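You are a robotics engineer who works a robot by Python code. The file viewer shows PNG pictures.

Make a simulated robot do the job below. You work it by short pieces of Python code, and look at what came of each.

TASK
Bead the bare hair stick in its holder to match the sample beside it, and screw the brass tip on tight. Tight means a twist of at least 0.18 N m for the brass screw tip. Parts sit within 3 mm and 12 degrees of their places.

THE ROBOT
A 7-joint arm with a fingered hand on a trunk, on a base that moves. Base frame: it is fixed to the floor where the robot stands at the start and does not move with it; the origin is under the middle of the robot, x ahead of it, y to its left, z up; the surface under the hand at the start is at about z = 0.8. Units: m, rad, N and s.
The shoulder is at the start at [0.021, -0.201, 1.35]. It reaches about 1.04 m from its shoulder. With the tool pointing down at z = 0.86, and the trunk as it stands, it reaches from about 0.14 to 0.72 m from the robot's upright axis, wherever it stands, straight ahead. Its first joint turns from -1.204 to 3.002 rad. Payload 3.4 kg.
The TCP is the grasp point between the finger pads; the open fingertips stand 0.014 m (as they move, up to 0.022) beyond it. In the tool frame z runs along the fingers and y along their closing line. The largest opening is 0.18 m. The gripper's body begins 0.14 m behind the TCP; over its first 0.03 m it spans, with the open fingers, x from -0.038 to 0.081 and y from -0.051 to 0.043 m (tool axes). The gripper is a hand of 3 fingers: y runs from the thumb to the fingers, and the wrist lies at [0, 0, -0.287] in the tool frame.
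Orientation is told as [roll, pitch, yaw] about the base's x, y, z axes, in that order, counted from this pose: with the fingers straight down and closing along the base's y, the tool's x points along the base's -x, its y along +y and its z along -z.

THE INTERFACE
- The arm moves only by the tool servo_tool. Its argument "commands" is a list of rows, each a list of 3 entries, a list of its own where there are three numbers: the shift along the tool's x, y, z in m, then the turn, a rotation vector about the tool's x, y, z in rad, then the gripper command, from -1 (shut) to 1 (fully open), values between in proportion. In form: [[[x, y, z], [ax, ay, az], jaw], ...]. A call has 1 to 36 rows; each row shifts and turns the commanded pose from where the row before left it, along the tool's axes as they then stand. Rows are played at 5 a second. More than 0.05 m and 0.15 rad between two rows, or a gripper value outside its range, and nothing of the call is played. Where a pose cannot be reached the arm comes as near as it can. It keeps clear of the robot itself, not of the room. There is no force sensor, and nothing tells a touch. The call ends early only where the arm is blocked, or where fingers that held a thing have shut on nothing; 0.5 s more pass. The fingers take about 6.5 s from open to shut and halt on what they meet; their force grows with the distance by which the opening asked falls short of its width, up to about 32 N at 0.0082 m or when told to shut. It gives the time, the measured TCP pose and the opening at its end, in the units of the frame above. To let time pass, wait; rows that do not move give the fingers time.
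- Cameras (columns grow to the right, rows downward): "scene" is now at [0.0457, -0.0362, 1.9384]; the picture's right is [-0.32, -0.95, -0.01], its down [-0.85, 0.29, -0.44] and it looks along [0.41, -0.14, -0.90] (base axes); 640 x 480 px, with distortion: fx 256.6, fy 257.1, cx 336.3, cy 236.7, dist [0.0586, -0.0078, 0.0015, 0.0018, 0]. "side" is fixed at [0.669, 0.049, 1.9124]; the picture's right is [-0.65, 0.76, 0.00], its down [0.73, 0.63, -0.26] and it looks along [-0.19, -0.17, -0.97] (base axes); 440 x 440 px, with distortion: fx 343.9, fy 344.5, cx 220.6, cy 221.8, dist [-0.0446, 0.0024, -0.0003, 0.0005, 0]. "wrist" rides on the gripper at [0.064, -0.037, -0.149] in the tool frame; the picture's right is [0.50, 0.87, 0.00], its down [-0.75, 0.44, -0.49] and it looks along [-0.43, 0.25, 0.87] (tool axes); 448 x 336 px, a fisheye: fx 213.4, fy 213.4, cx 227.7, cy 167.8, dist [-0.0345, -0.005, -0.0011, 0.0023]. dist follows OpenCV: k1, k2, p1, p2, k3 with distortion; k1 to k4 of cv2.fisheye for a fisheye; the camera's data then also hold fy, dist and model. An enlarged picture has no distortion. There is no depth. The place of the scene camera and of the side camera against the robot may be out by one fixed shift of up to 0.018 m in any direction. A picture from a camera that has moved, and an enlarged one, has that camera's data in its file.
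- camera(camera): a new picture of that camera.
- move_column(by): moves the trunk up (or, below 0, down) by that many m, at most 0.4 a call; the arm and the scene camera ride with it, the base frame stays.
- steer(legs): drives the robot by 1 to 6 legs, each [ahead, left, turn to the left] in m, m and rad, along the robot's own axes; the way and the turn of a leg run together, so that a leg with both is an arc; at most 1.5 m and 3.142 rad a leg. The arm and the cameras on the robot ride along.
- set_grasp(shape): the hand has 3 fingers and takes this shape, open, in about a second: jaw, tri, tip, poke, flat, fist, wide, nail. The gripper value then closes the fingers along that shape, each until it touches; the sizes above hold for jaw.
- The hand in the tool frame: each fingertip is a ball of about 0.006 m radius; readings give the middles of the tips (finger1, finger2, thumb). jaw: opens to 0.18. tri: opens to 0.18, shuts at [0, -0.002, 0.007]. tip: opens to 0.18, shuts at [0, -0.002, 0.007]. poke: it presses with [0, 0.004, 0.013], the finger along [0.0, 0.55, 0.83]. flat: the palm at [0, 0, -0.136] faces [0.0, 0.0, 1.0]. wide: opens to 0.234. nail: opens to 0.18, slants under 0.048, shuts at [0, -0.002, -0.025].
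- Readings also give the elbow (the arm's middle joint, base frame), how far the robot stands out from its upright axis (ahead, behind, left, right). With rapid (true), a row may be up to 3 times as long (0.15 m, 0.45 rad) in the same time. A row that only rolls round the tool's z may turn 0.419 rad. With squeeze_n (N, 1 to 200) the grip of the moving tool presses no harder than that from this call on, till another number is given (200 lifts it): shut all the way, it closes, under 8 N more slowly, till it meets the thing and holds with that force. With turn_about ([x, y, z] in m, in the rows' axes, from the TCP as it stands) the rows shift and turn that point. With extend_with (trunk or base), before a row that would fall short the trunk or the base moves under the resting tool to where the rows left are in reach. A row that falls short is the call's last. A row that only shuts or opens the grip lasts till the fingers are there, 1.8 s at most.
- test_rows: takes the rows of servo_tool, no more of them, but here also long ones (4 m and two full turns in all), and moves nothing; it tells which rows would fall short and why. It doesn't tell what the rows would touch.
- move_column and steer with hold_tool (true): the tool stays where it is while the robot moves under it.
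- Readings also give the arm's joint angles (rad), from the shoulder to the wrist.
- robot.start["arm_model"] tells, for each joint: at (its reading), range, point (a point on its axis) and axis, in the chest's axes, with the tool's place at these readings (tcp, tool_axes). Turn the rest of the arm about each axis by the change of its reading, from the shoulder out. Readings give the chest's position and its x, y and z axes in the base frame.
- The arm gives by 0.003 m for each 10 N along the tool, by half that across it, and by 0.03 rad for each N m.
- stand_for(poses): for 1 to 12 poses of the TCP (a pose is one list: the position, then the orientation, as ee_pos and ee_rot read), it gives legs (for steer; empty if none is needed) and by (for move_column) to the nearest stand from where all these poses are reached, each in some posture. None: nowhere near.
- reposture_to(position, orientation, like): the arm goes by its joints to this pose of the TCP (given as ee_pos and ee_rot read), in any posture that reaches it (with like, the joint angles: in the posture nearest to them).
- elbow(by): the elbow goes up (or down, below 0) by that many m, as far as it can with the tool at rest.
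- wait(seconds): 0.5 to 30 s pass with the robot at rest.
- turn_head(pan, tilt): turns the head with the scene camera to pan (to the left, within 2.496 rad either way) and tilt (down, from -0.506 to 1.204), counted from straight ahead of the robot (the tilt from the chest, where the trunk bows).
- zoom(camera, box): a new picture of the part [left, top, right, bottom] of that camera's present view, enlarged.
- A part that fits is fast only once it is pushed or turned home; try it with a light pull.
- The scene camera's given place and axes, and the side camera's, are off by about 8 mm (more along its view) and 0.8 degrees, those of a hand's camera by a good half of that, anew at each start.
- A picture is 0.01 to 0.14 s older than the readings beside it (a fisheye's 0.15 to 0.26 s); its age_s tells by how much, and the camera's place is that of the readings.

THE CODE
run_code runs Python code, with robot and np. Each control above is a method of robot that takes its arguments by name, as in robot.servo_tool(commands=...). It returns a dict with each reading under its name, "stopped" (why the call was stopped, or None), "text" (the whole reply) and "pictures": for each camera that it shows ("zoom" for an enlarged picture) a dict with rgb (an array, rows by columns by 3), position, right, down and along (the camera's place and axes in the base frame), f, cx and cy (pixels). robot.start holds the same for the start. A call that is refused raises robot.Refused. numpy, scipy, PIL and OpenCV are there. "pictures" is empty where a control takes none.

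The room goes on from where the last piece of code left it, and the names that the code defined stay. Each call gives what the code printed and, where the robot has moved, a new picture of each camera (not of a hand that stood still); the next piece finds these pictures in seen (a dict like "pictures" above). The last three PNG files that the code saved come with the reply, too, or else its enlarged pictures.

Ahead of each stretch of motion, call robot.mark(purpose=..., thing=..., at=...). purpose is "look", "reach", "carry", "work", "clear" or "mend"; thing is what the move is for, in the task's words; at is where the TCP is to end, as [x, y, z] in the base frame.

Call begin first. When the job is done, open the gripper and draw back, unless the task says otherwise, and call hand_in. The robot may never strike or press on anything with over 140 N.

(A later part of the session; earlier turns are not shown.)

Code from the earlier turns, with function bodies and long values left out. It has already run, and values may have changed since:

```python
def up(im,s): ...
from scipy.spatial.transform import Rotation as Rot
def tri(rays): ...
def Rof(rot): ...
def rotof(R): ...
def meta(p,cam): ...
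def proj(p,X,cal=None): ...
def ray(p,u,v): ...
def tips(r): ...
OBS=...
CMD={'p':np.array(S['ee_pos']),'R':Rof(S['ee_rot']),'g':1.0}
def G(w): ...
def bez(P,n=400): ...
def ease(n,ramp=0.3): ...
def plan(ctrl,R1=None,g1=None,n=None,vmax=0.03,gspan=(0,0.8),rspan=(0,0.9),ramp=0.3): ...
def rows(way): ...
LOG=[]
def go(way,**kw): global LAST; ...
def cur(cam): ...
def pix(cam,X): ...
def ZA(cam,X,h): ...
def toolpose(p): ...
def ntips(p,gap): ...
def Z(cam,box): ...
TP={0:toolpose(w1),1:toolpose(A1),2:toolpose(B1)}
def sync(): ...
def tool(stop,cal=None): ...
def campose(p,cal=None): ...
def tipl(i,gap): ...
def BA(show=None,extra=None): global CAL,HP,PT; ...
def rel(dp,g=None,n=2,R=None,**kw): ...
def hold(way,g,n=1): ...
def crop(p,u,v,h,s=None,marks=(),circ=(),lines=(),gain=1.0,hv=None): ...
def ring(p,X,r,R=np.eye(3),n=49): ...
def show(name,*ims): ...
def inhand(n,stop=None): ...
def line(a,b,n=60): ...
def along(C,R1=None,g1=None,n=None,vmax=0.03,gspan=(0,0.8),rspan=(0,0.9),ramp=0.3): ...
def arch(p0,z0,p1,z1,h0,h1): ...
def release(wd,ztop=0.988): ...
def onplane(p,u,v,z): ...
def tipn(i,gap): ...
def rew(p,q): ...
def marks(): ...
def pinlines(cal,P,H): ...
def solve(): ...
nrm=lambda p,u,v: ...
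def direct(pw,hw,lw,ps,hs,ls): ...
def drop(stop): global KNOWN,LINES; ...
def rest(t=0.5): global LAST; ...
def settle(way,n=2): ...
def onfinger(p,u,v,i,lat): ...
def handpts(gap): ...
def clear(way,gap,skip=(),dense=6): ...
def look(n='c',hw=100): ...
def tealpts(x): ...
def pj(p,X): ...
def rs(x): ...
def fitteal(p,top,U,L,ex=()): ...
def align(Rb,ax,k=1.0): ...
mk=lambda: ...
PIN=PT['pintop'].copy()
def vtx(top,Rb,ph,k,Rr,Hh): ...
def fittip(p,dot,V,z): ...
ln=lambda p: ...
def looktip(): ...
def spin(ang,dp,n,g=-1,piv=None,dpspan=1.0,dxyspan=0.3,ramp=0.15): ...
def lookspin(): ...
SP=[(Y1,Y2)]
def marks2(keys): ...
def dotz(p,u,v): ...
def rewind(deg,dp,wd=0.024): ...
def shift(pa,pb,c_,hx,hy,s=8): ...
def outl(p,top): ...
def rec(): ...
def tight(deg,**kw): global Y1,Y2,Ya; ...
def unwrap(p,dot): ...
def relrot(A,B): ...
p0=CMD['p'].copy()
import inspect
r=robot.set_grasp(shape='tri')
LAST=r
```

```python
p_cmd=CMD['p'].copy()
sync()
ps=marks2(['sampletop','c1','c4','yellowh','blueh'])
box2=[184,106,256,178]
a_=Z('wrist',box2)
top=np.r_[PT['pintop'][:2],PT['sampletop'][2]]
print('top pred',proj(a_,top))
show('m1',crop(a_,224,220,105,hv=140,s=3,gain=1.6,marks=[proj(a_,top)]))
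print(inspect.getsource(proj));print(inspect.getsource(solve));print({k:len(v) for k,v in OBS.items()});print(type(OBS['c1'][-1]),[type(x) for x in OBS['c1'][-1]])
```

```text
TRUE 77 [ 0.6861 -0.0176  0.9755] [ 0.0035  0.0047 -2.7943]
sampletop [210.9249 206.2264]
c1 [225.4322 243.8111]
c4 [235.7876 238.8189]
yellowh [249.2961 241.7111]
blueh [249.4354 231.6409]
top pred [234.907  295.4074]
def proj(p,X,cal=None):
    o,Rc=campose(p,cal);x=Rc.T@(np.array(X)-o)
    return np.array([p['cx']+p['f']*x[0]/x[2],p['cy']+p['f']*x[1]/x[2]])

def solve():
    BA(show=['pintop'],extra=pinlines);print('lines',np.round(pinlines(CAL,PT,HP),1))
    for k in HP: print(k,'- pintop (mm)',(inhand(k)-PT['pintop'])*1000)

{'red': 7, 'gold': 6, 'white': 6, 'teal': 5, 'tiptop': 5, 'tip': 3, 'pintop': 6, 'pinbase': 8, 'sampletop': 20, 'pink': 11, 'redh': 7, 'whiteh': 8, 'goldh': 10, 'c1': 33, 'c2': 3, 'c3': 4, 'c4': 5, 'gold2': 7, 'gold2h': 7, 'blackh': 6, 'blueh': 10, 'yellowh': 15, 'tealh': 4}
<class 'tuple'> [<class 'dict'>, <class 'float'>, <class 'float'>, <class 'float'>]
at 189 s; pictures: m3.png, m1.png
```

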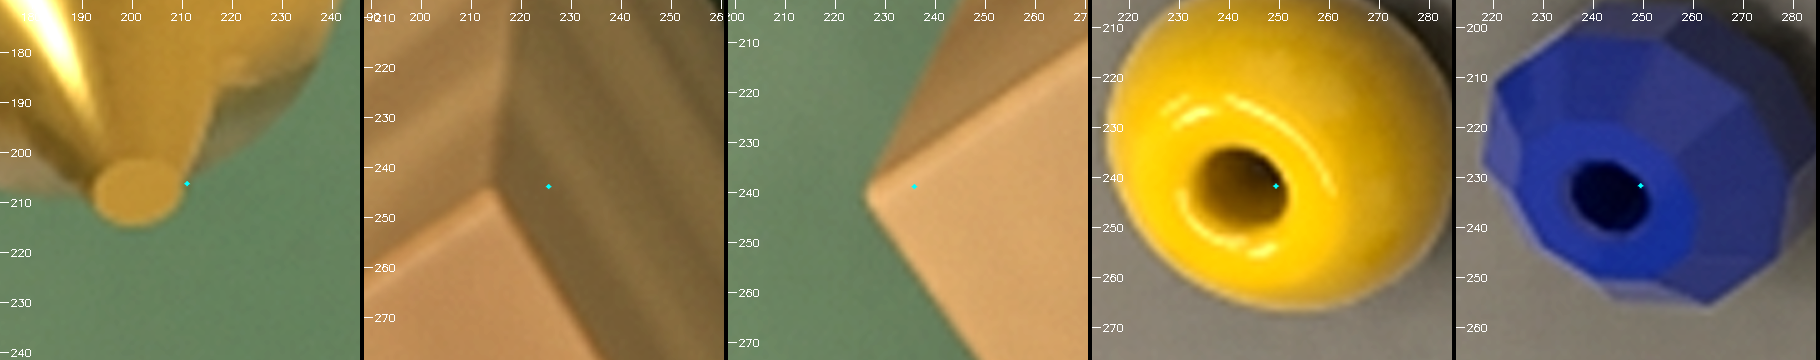

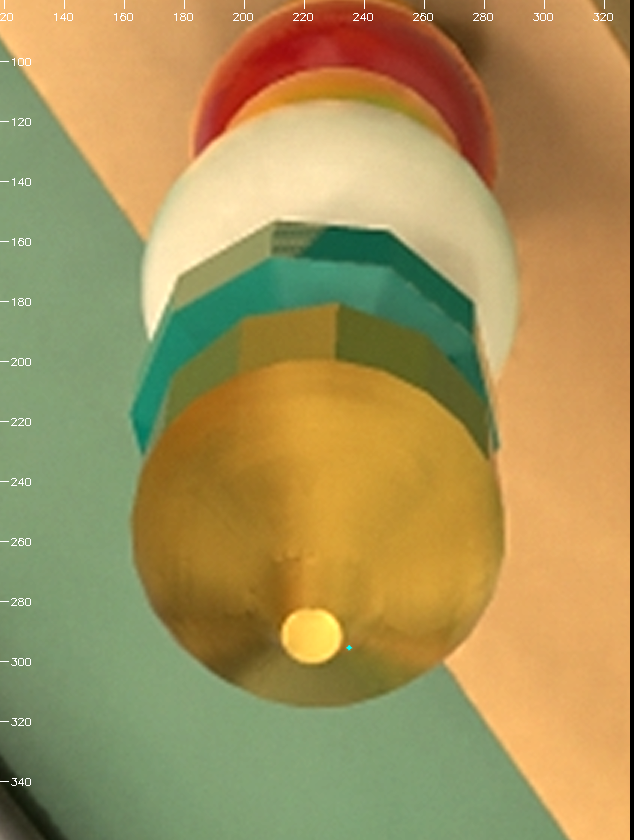

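```python
print(OBS['c1'][-1][1:],OBS['sampletop'][-1][1:],OBS['blueh'][-1][1:])
for k,p,q in zip(['sampletop','c1','c4','yellowh','blueh'],ps,[(200.8,207.8),(214.2,243.5),(225.5,241),(242.5,242.8),(243.2,233.7)]):
    OBS[k].append((p,float(q[0]),float(q[1]),OBS[k][-1][3]))
solve()
o,R,_=tool(len(LOG));print(o,rotof(R),'cmd',p_cmd)
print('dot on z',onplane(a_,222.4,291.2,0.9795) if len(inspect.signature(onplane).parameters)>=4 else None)
ft=np.array(LAST['fingertips']);print(ft.mean(0))
```

```text
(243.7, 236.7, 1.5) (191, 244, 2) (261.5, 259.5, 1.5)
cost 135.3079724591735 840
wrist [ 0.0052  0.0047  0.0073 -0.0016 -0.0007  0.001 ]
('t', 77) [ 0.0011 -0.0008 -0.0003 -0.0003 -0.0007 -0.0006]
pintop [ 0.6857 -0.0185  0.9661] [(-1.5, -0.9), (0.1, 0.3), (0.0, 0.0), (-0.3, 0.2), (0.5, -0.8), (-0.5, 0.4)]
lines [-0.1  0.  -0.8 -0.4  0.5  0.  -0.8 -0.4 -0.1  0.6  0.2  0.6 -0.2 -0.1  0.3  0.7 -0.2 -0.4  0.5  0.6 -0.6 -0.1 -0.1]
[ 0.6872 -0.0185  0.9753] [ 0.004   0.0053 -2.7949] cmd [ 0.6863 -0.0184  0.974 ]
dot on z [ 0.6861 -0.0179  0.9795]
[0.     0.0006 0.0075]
at 189 s; pictures: none, as the robot has not moved
```

```python
robot.mark(purpose='reach',thing='brass tip',at=[0.686,-0.0182,0.973])
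dp=np.array([0.6860,-0.0182,0.9730])-o
p0=CMD['p'].copy();R0=CMD['R'].copy();yaw0=rotof(R0)[2]
R1=Rof([0,0,yaw0+np.radians(38)])
rv=Rot.from_matrix(R0.T@R1).as_rotvec()
n=30;way=[]
e=ease(7,0.25)
for i in range(n):
    w=max(0.026,0.18-(i+1)*0.0055)
    k=i-(n-7)
    s=0 if k<0 else e[k]
    way.append((p0+dp*s,R0@Rot.from_rotvec(rv*s).as_matrix(),G(w)))
r=go(settle(way,3),squeeze_n=200)
sync()
ps=marks2(['sampletop','c1','c4','yellowh','blueh'])
def look2():
    a_=Z('wrist',box2);b_=ZA('scene',PIN+[0,-0.012,-0.01],12)
    show('m1',crop(a_,224,230,130,hv=140,s=3,gain=1.6),crop(b_,*proj(b_,PT['pintop'])+[-14,18],55,hv=70,s=6,gain=1.5));show('m2',a_['rgb'],b_['rgb']);SP.append((a_,b_));return a_,b_
Y1,Y2=look2()
```

```text
t 200.8 stopped None 
 cmd [ 0.6849 -0.0174  0.9733] [-0.0052 -0.0009  0.6632] 
 got [0.6843, -0.0208, 0.9716] [0.003, 0.002, -2.131] gap 0.0256 
 tips [[0.0159, 0.0099, 0.0072], [-0.0157, 0.0088, 0.0068], [0.0005, -0.0188, 0.0081]] 
 q [1.089, 0.068, -0.913, 1.133, 0.838, -1.838, 1.351] elbow [0.3745, -0.2027, 1.1887] chest [0.006, -0.0023, 1.3503]
 TRUE 78 [ 0.6852 -0.0192  0.9711] [-0.0044  0.001   0.6619]
sampletop [232.7652 207.5333]
c1 [218.3628 240.3087]
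c4 [234.4934 244.9555]
yellowh [258.5804 259.1528]
blueh [267.1252 261.6241]
at 201 s; pictures: scene, wrist, side, m3.png, m1.png, m2.png
```

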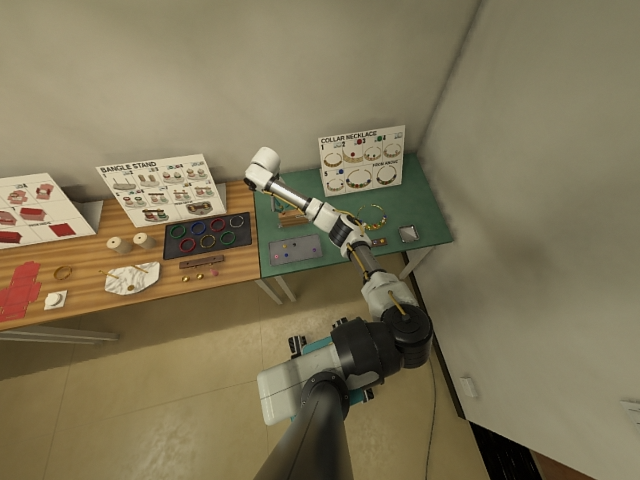

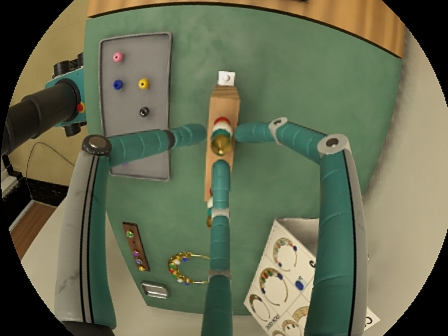

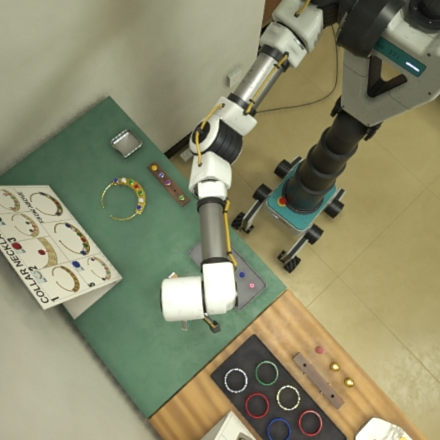

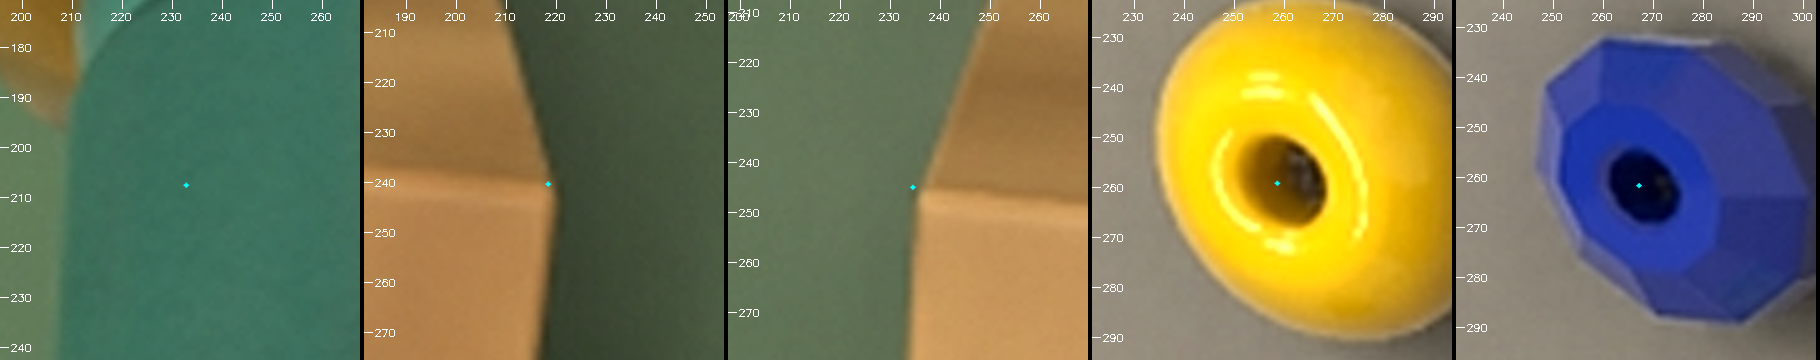

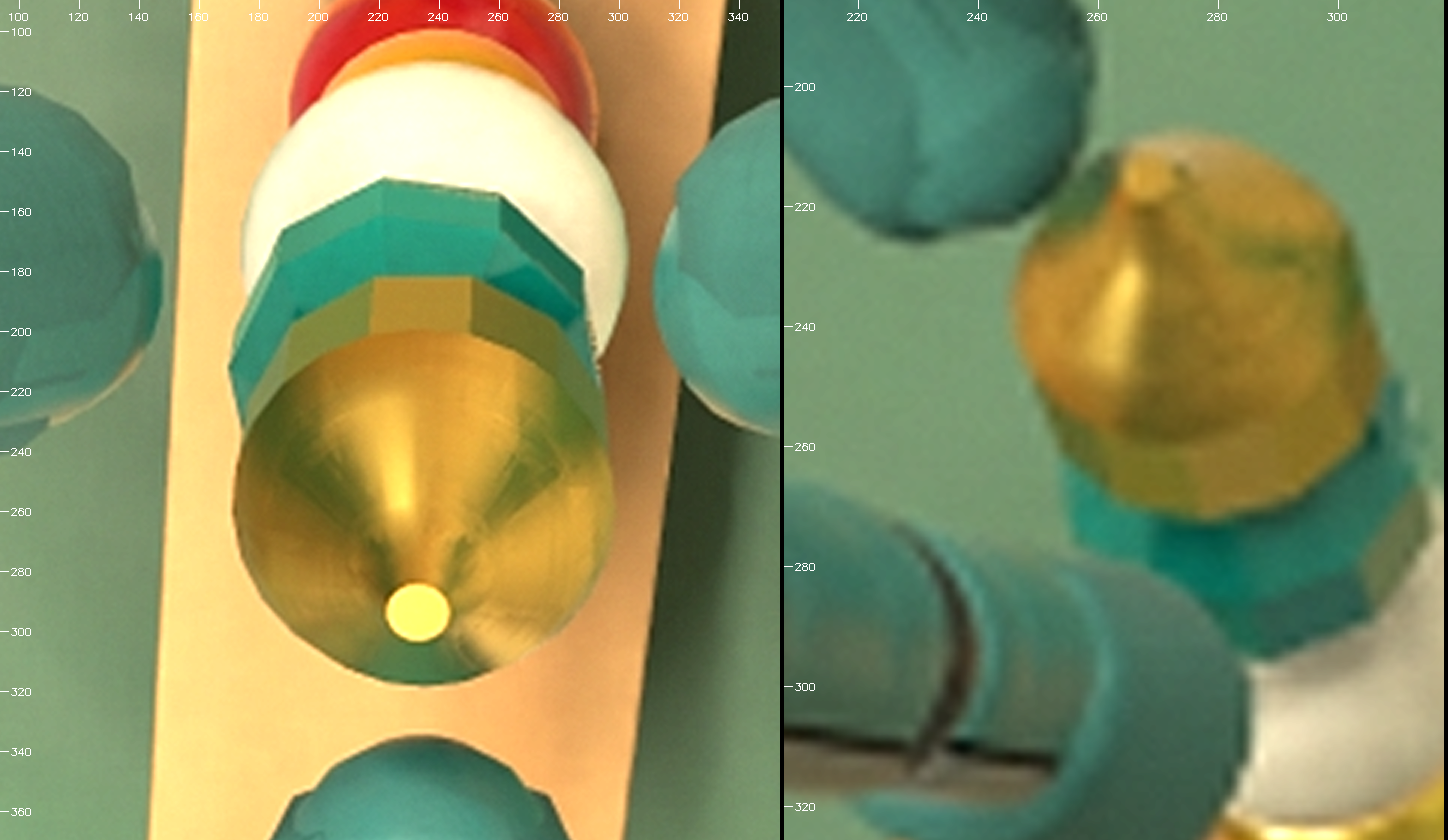

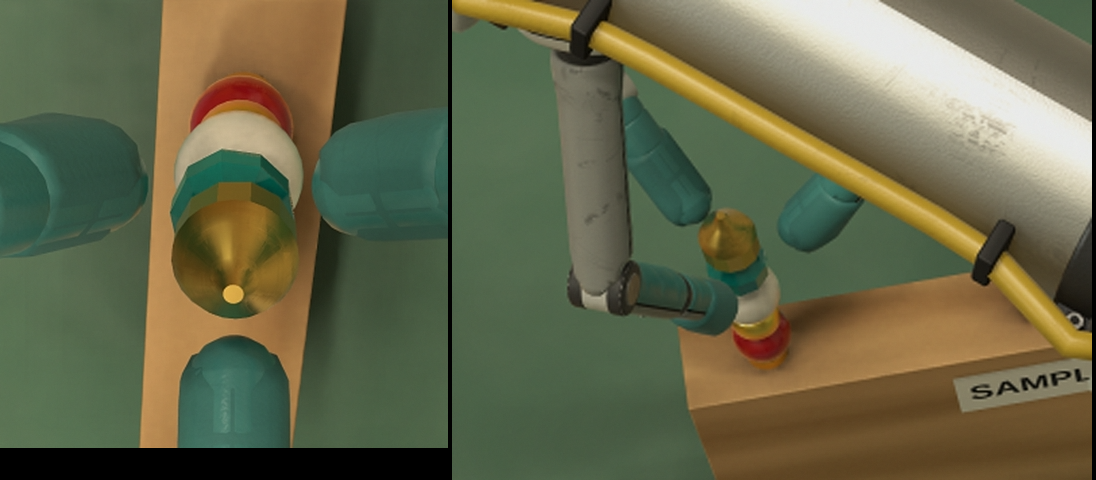

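```python
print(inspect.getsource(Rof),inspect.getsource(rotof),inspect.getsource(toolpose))
R0=np.diag([-1.,1,-1])
print(rotof(CMD['R']))
for k,p,q in zip(['sampletop','c1','c4','yellowh','blueh'],ps,[None,(219.5,240.5),(235.3,245.3),(259.5,258.8),(267.7,261.5)]):
    if q: OBS[k].append((p,float(q[0]),float(q[1]),1.5))
solve()
o,R,_=tool(len(LOG));print(o,rotof(R))
d1=onplane(Y1,232.8,293.6,0.9795);print('dot',d1)
c=np.r_[d1[:2],0.966];print('in tool',R.T@(c-o))
ft=np.array(LAST['fingertips'])
cir=[]
for t in ft:
    X=o+R@t;q=proj(Y1,X);oc,_=campose(Y1);cir.append((q[0],q[1],Y1['f']*0.006/np.linalg.norm(X-oc)));print(X)
show('m1',crop(Y1,224,250,190,hv=190,s=2,gain=1.6,circ=cir,marks=[proj(Y1,c)]))
```

```text
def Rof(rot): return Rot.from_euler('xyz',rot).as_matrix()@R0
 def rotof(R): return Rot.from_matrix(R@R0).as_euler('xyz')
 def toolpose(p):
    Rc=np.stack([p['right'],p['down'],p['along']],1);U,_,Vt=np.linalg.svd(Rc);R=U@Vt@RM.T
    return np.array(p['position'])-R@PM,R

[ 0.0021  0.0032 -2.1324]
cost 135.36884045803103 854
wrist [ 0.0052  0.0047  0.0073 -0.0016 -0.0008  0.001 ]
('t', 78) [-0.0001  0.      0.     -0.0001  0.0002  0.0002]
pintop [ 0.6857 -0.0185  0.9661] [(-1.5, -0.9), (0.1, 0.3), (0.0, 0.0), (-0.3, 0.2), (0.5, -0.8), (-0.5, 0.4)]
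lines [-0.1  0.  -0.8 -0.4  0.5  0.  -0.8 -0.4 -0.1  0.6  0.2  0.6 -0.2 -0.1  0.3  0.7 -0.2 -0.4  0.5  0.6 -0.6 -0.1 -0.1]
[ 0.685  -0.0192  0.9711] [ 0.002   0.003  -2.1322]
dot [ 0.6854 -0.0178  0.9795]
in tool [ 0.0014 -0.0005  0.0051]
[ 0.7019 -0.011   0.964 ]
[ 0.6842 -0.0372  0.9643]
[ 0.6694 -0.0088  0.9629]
at 201 s; pictures: m1.png
```

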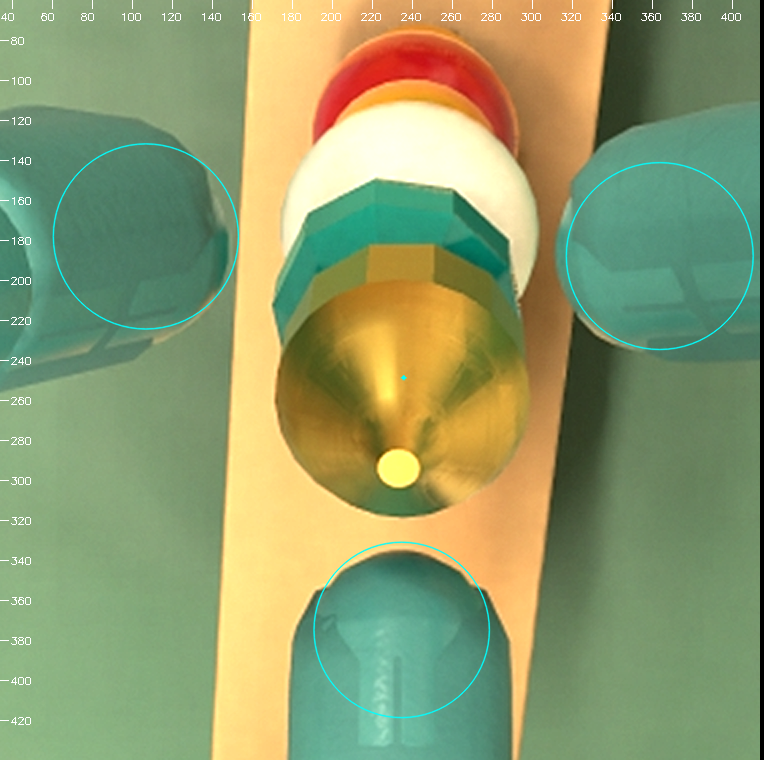

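```python
dp=R@np.array([0.0011,-0.0003,0])+[0,0,0.0020]
robot.mark(purpose='reach',thing='brass tip',at=(o+dp).tolist())
way=rel(dp,g=G(0.021),n=2,gspan=(0,1))
way=hold(way,-1,4)
r=go(way,squeeze_n=200);sync()
Ya,Yb=Y1,Y2
Y1,Y2=look2()
W_grip=cur('wrist')
```

```text
t 202.2 stopped None 
 cmd [ 0.6855 -0.0181  0.9731] [ 0.0021  0.0032 -2.1324] 
 got [0.6866, -0.0204, 0.9751] [0.002, 0.004, -2.132] gap 0.02 
 tips [[0.0087, 0.0055, 0.005], [-0.0085, 0.0062, 0.0053], [0.0, -0.01, 0.0036]] 
 q [1.091, 0.066, -0.911, 1.131, 0.838, -1.841, 1.353] elbow [0.3725, -0.2007, 1.1878] chest [0.0062, -0.0023, 1.3503]
 TRUE 79 [ 0.6852 -0.0186  0.9739] [ 0.0027  0.0042 -2.1328]
at 202 s; pictures: scene, wrist, side, m1.png, m2.png
```

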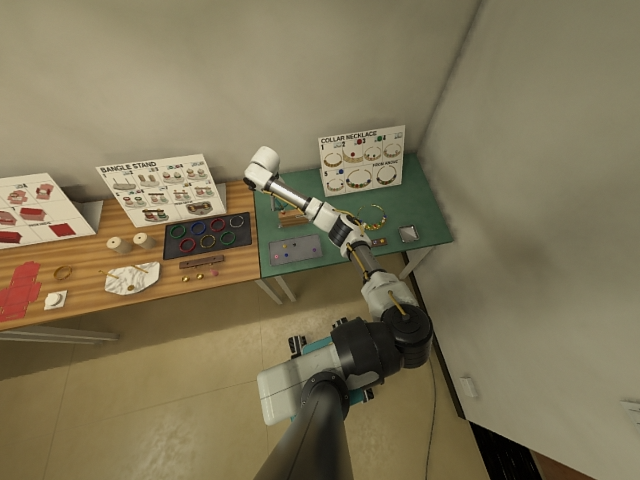

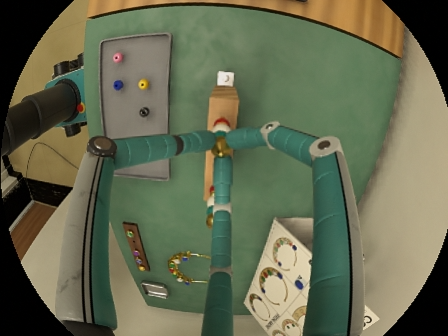

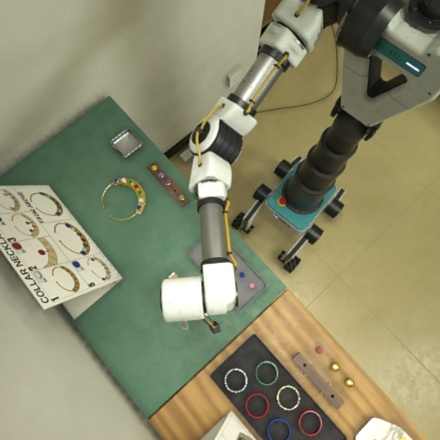

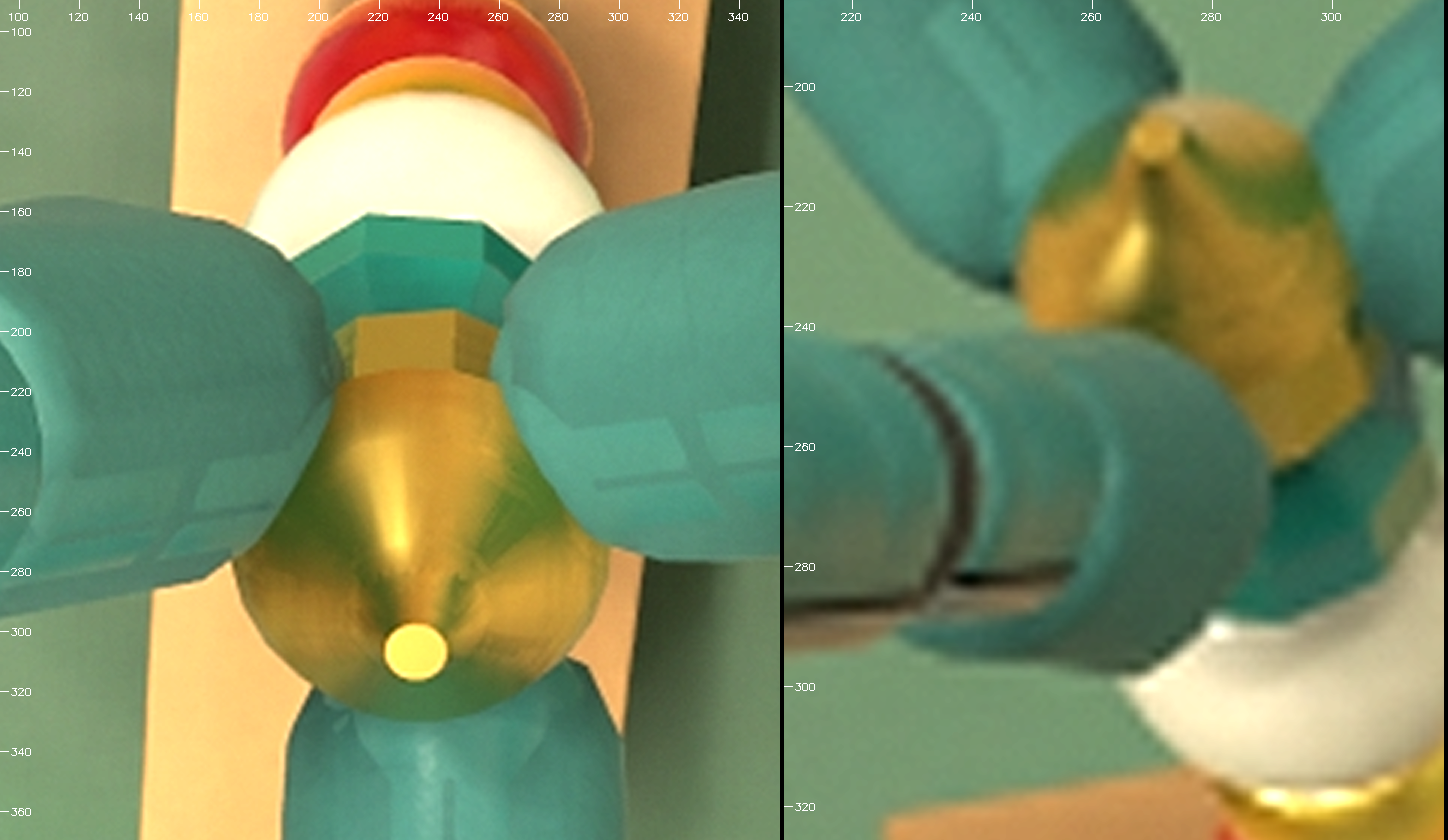

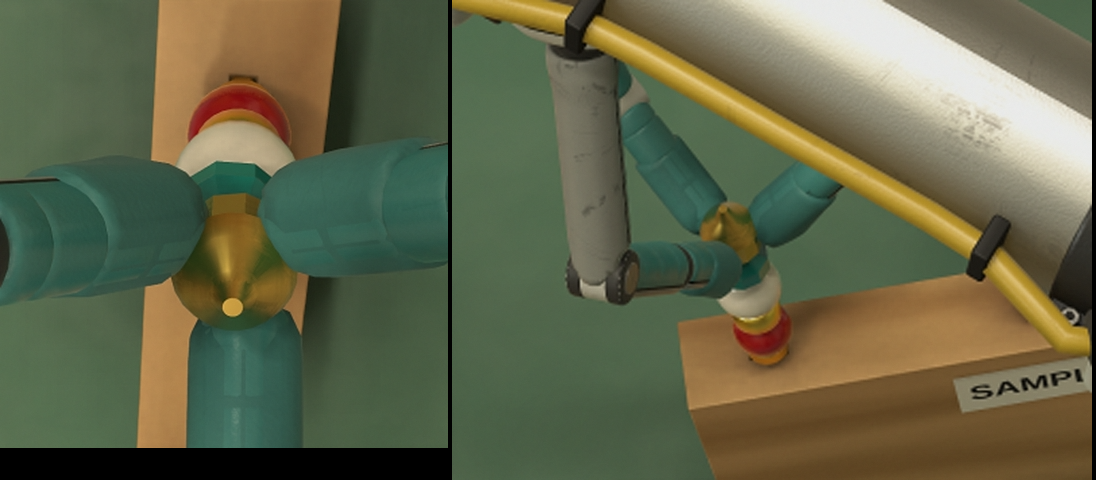

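```python
X=np.array([0.6857,-0.0185,0.9795]);print('px/mm z',proj(Y2,X+[0,0,0.001])-proj(Y2,X),'x',proj(Y2,X+[0.001,0,0])-proj(Y2,X),'y',proj(Y2,X+[0,0.001,0])-proj(Y2,X))
PIV=np.array([0,0,0.006]);YAWC=-2.1325;STEP=[(YAWC,Y1,Y2,LAST,cur('wrist'))]
def step(deg,dp=(0,0,0),**kw):
    global Y1,Y2,YAWC
    r=go(settle(spin(np.radians(deg),dp,max(2,int(abs(deg)/4)),ramp=0,dpspan=0.6),3),**kw);o_,R_=sync();YAWC-=np.radians(deg)
    Ya,Yb=Y1,Y2;Y1,Y2=look2();STEP.append((YAWC,Y1,Y2,r,cur('wrist')))
    wr=lambda a:(a+np.pi)%(2*np.pi)-np.pi
    ft=np.array(r['fingertips']);cc=ft.mean(0)
    print('windup',wr(rotof(R_)[2]-YAWC),wr(r['ee_rot'][2]-YAWC),'finger az',np.degrees(np.arctan2(ft[:,1]-cc[1],ft[:,0]-cc[0])),'rad',np.hypot(ft[:,0]-cc[0],ft[:,1]-cc[1]),'c',cc)
    show('m1',crop(Ya,232,240,105,hv=130,s=3,gain=1.6),crop(Y1,232,240,105,hv=130,s=3,gain=1.6))
    show('m3',crop(Yb,285,260,50,hv=70,s=6,gain=1.5),crop(Y2,285,260,50,hv=70,s=6,gain=1.5))
robot.mark(purpose='work',thing='brass tip',at=[0.6855,-0.0183,0.971])
step(20,[0,0,-0.0025])
```

```text
px/mm z [-0.6705 -1.9442] x [-0.8929 -2.9289] y [-3.5425  1.0087]
t 204.4 stopped None 
 cmd [ 0.6852 -0.0186  0.9714] [ 0.0011  0.0049 -2.4818] 
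 got [0.6861, -0.0195, 0.9729] [-0.003, 0.003, -2.478] gap 0.0185 
 tips [[0.0105, 0.0034, 0.0047], [-0.0076, 0.0071, 0.005], [-0.0003, -0.0109, 0.0049]] 
 q [1.065, 0.037, -0.845, 1.117, 0.766, -1.864, 1.663] elbow [0.3708, -0.1927, 1.1789] chest [0.0064, -0.0022, 1.3503]
 TRUE 80 [ 0.685  -0.0188  0.9728] [-0.001   0.004  -2.4781]
windup 0.0034522734512068 0.0035658503988655887 finger az [ 20.1421 139.4917 -96.1844] rad [0.0103 0.0111 0.0108] c [ 0.0009 -0.0001  0.0049]
at 204 s; pictures: scene, wrist, side, m2.png, m1.png, m3.png
```

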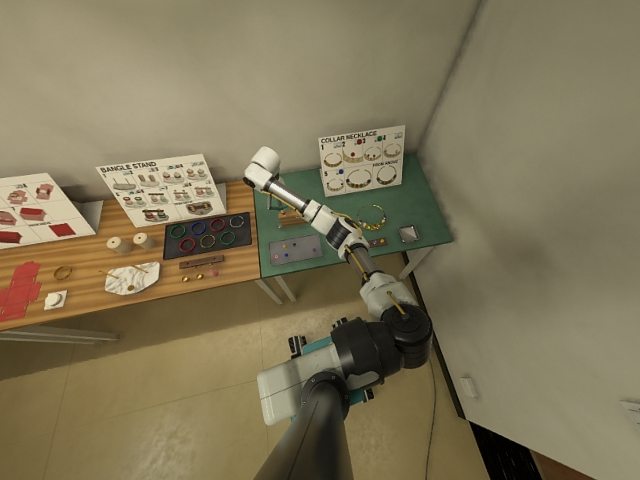

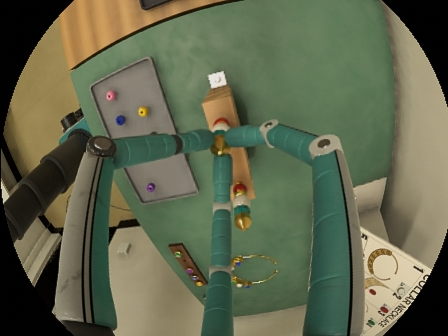

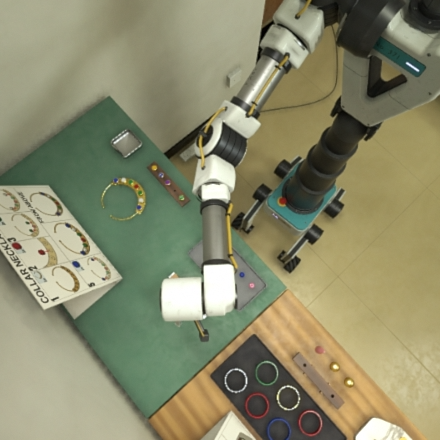

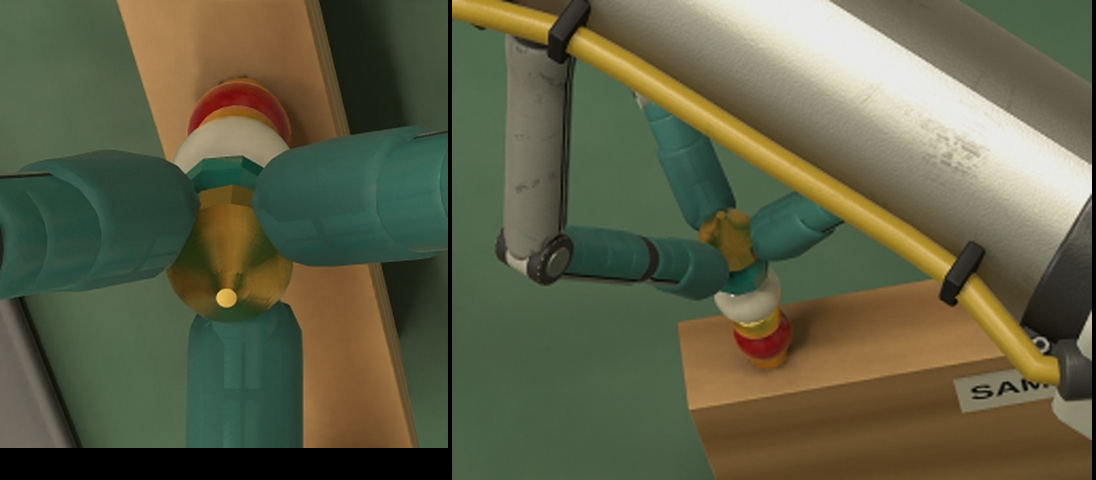

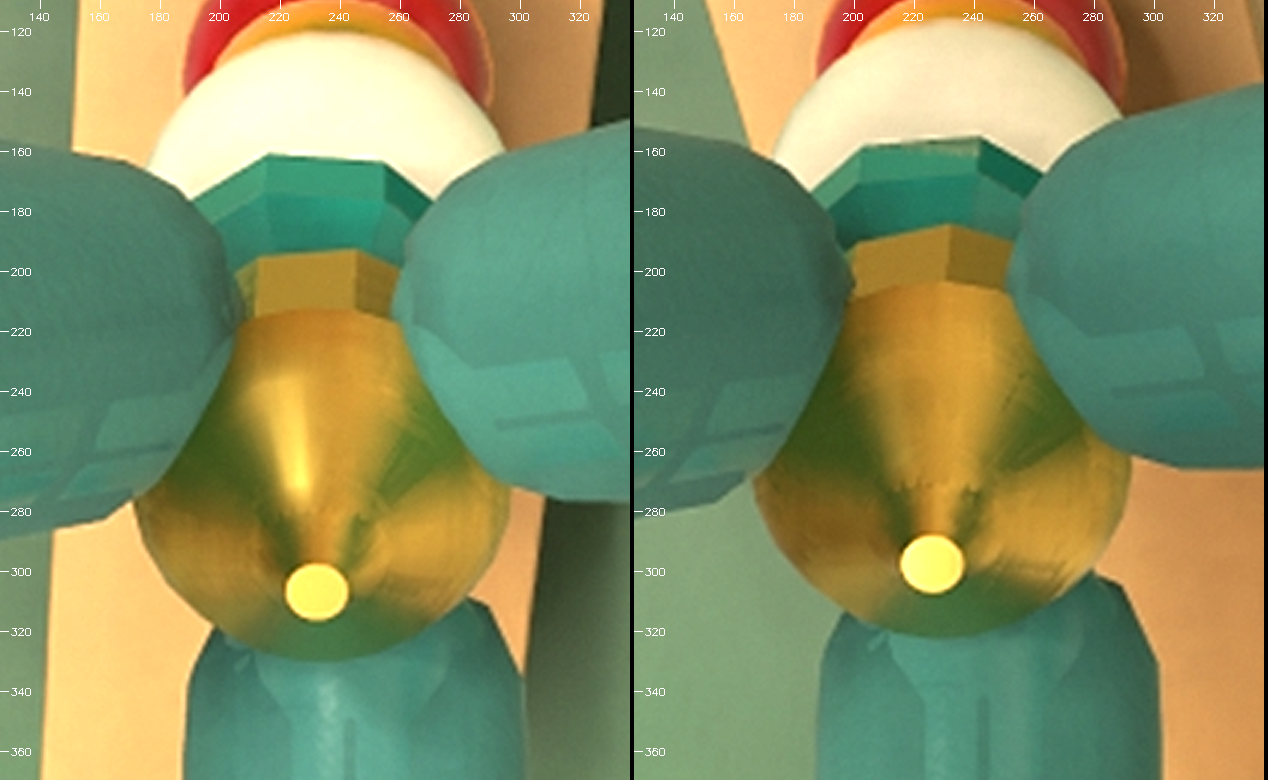

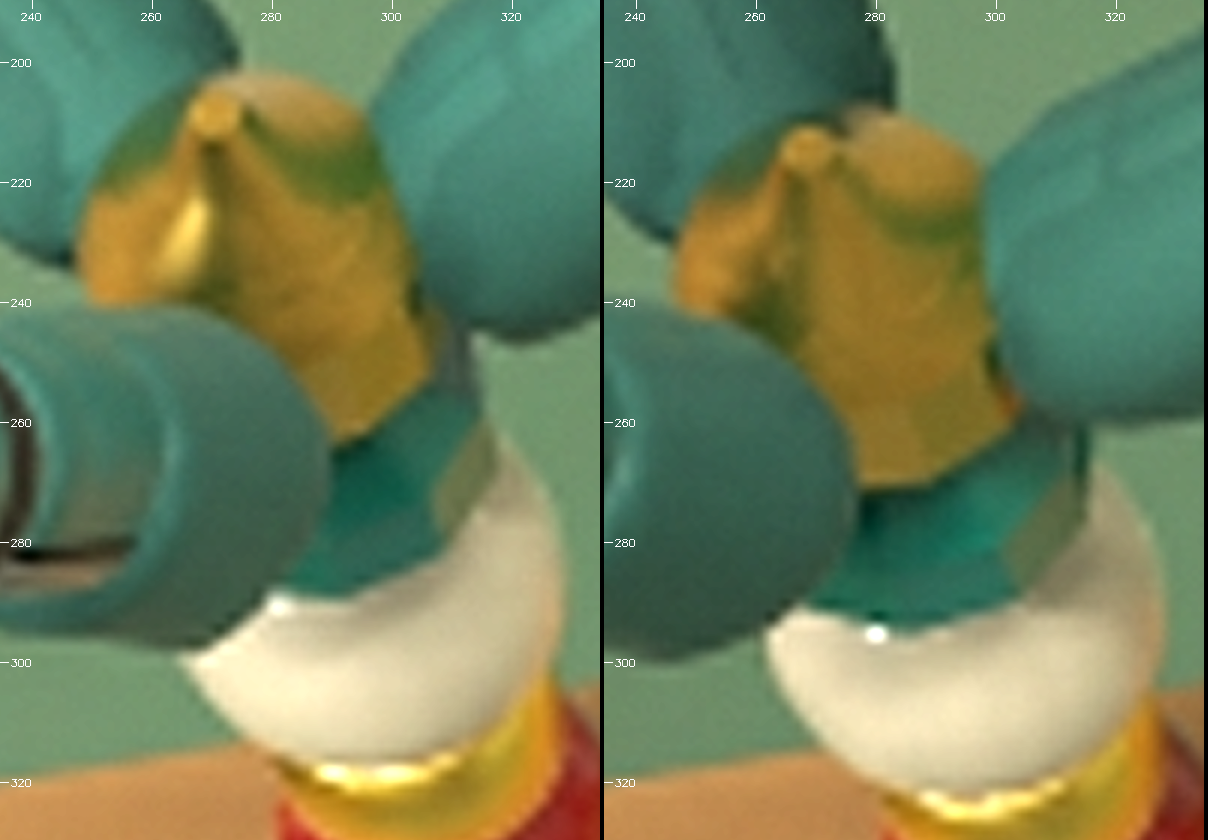

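```python
wr=lambda a:(a+np.pi)%(2*np.pi)-np.pi
prev=None
for i in range(40,len(LOG)):
    c,r=LOG[i]
    y=r['ee_rot'][2];yt=rotof(TP[i+1][1])[2] if i+1 in TP else np.nan
    yc=rotof(c['R'])[2] if c else np.nan
    print(i+1,'t',r['time'],'q7',r['joint angles'][6],'g',round(c.get('g',9),2),'gap',r['finger_gap'],'cmd %.4f got-cmd %.4f cam-cmd %.4f'%(yc,wr(y-yc),wr(yt-yc)), r['ee_rot'][:2])
```

```text
41 t 83.5 q7 -2.349 g -0.71 gap 0.0257 cmd 1.5638 got-cmd -0.0018 cam-cmd nan [0.101, -0.116]
42 t 87.7 q7 -2.101 g -0.71 gap 0.0257 cmd 1.5708 got-cmd -0.0038 cam-cmd -0.0049 [0.006, 0.0]
43 t 90.1 q7 -2.354 g -1 gap 0.0131 cmd 1.8326 got-cmd -0.0006 cam-cmd -0.0021 [0.004, 0.0]
44 t 91.3 q7 -2.349 g -1.0 gap 0.0131 cmd 1.8305 got-cmd 0.0015 cam-cmd 0.0024 [0.004, 0.0]
45 t 95.7 q7 -2.386 g -1.0 gap 0.0127 cmd 1.7453 got-cmd 0.0047 cam-cmd 0.0032 [0.001, 0.004]
46 t 96.6 q7 -2.395 g -1.0 gap 0.0127 cmd 1.7485 got-cmd 0.0015 cam-cmd 0.0002 [0.001, 0.004]
47 t 97.9 q7 -2.4 g -1 gap 0.0127 cmd 1.7487 got-cmd 0.0013 cam-cmd -0.0002 [-0.001, 0.004]
48 t 101.8 q7 -0.278 g -1 gap 0.0122 cmd -0.4331 got-cmd 0.0001 cam-cmd -0.0004 [0.001, -0.002]
49 t 105.4 q7 1.641 g -1 gap 0.0115 cmd -2.4931 got-cmd 0.0001 cam-cmd 0.0013 [0.004, -0.001]
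50 t 107.9 q7 2.714 g -1 gap 0.0128 cmd 2.6046 got-cmd -0.0046 cam-cmd -0.0035 [0.001, 0.005]
51 t 108.8 q7 2.714 g -1.0 gap 0.0128 cmd 2.6010 got-cmd -0.0000 cam-cmd 0.0010 [0.001, 0.003]
52 t 114.5 q7 -2.293 g -0.73 gap 0.0226 cmd 1.6421 got-cmd -0.0011 cam-cmd 0.0001 [0.001, 0.001]
53 t 115.7 q7 -2.292 g -1 gap 0.0123 cmd 1.6422 got-cmd -0.0012 cam-cmd -0.0010 [0.001, 0.003]
54 t 122.6 q7 1.691 g -1 gap 0.0122 cmd -2.5475 got-cmd 0.0045 cam-cmd 0.0044 [0.0, 0.004]
55 t 125.3 q7 2.721 g -1 gap 0.0122 cmd 2.5882 got-cmd -0.0012 cam-cmd -0.0009 [-0.004, 0.005]
56 t 130.9 q7 -2.77 g -0.73 gap 0.0239 cmd 2.1335 got-cmd 0.0015 cam-cmd 0.0003 [0.004, 0.004]
57 t 133.3 q7 -2.775 g -1 gap 0.0133 cmd 2.1338 got-cmd 0.0012 cam-cmd -0.0030 [0.004, 0.004]
58 t 137.7 q7 -0.48 g -1 gap 0.0139 cmd -0.2255 got-cmd -0.0015 cam-cmd -0.0007 [-0.005, 0.002]
59 t 141.4 q7 1.244 g -1 gap 0.0132 cmd -2.0587 got-cmd 0.0027 cam-cmd 0.0038 [-0.002, -0.008]
60 t 144.9 q7 2.794 g -1 gap 0.0132 cmd 2.5178 got-cmd -0.0078 cam-cmd -0.0048 [0.01, 0.002]
61 t 146.2 q7 2.925 g -1 gap 0.0132 cmd 2.3560 got-cmd 0.0050 cam-cmd 0.0026 [0.006, -0.004]
62 t 151.4 q7 -2.035 g -0.73 gap 0.0233 cmd 1.3812 got-cmd 0.0008 cam-cmd 0.0013 [-0.003, 0.001]
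63 t 154.1 q7 -2.032 g -1 gap 0.0123 cmd 1.3826 got-cmd -0.0006 cam-cmd -0.0004 [-0.003, 0.001]
64 t 157.8 q7 -0.255 g -1 gap 0.0123 cmd -0.4504 got-cmd 0.0024 cam-cmd 0.0004 [0.0, -0.004]
65 t 161.5 q7 1.47 g -1 gap 0.0119 cmd -2.2825 got-cmd -0.0035 cam-cmd -0.0041 [0.004, 0.004]
66 t 164.8 q7 2.805 g -1 gap 0.0116 cmd 2.5130 got-cmd 0.0050 cam-cmd 0.0023 [-0.002, 0.001]
67 t 170.4 q7 -2.649 g -0.73 gap 0.0238 cmd 2.0091 got-cmd -0.0001 cam-cmd -0.0011 [-0.002, 0.005]
68 t 172.1 q7 -2.644 g -1 gap 0.0145 cmd 2.0080 got-cmd -0.0010 cam-cmd -0.0007 [-0.002, 0.005]
69 t 176.6 q7 -0.342 g -1 gap 0.0134 cmd -0.3488 got-cmd 0.0008 cam-cmd 0.0001 [0.001, -0.006]
70 t 180.3 q7 1.381 g -1 gap 0.0142 cmd -2.1814 got-cmd -0.0016 cam-cmd -0.0007 [0.01, -0.002]
71 t 181.8 q7 1.616 g -1 gap 0.0142 cmd -2.4438 got-cmd 0.0008 cam-cmd 0.0008 [0.007, 0.002]
72 t 183.7 q7 1.948 g -1 gap 0.0123 cmd -2.7921 got-cmd -0.0079 cam-cmd -0.0058 [0.006, 0.009]
73 t 185.4 q7 1.943 g -0.73 gap 0.0219 cmd -2.7979 got-cmd 0.0029 cam-cmd 0.0039 [0.005, 0.006]
74 t 186.4 q7 1.941 g 9 gap 0.0218 cmd nan got-cmd nan cam-cmd nan [0.005, 0.006]
75 t 187.3 q7 1.941 g -0.62 gap 0.0333 cmd -2.7941 got-cmd -0.0009 cam-cmd 0.0000 [0.005, 0.006]
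76 t 188.6 q7 1.951 g -0.62 gap 0.0336 cmd -2.7941 got-cmd -0.0009 cam-cmd nan [0.005, 0.006]
77 t 189.5 q7 1.951 g 9 gap 0.1788 cmd nan got-cmd nan cam-cmd nan [0.005, 0.006]
78 t 200.8 q7 1.351 g -0.71 gap 0.0256 cmd -2.1310 got-cmd 0.0000 cam-cmd -0.0013 [0.003, 0.002]
79 t 202.2 q7 1.353 g -1 gap 0.02 cmd -2.1324 got-cmd 0.0004 cam-cmd -0.0004 [0.002, 0.004]
80 t 204.4 q7 1.663 g -1 gap 0.0185 cmd -2.4818 got-cmd 0.0038 cam-cmd 0.0037 [-0.003, 0.003]
at 204 s; pictures: none, as the robot has not moved
```

```python
step(20,[0,0,0])
```

```text
t 206.7 stopped None 
 cmd [ 0.685  -0.0188  0.9728] [-0.0023  0.0035 -2.8272] 
 got [0.6945, -0.0158, 0.9759] [0.001, 0.021, -2.83] gap 0.0 
 tips [[0.0055, 0.0113, 0.0072], [-0.0013, -0.0135, 0.0028], [-0.0003, 0.0049, 0.0022]] 
 q [1.054, 0.012, -0.798, 1.11, 0.703, -1.873, 1.986] elbow [0.3661, -0.1845, 1.1771] chest [0.0102, -0.0002, 1.3484]
 TRUE 81 [ 0.6936 -0.0147  0.9755] [ 0.0014  0.0192 -2.8269]
windup 0.0037658450046627046 0.0006317007977316713 finger az [  68.0089 -100.2348  111.8014] rad [0.0112 0.0146 0.0043] c [0.0013 0.0009 0.0041]
at 207 s; pictures: scene, wrist, side, m2.png, m1.png, m3.png
```

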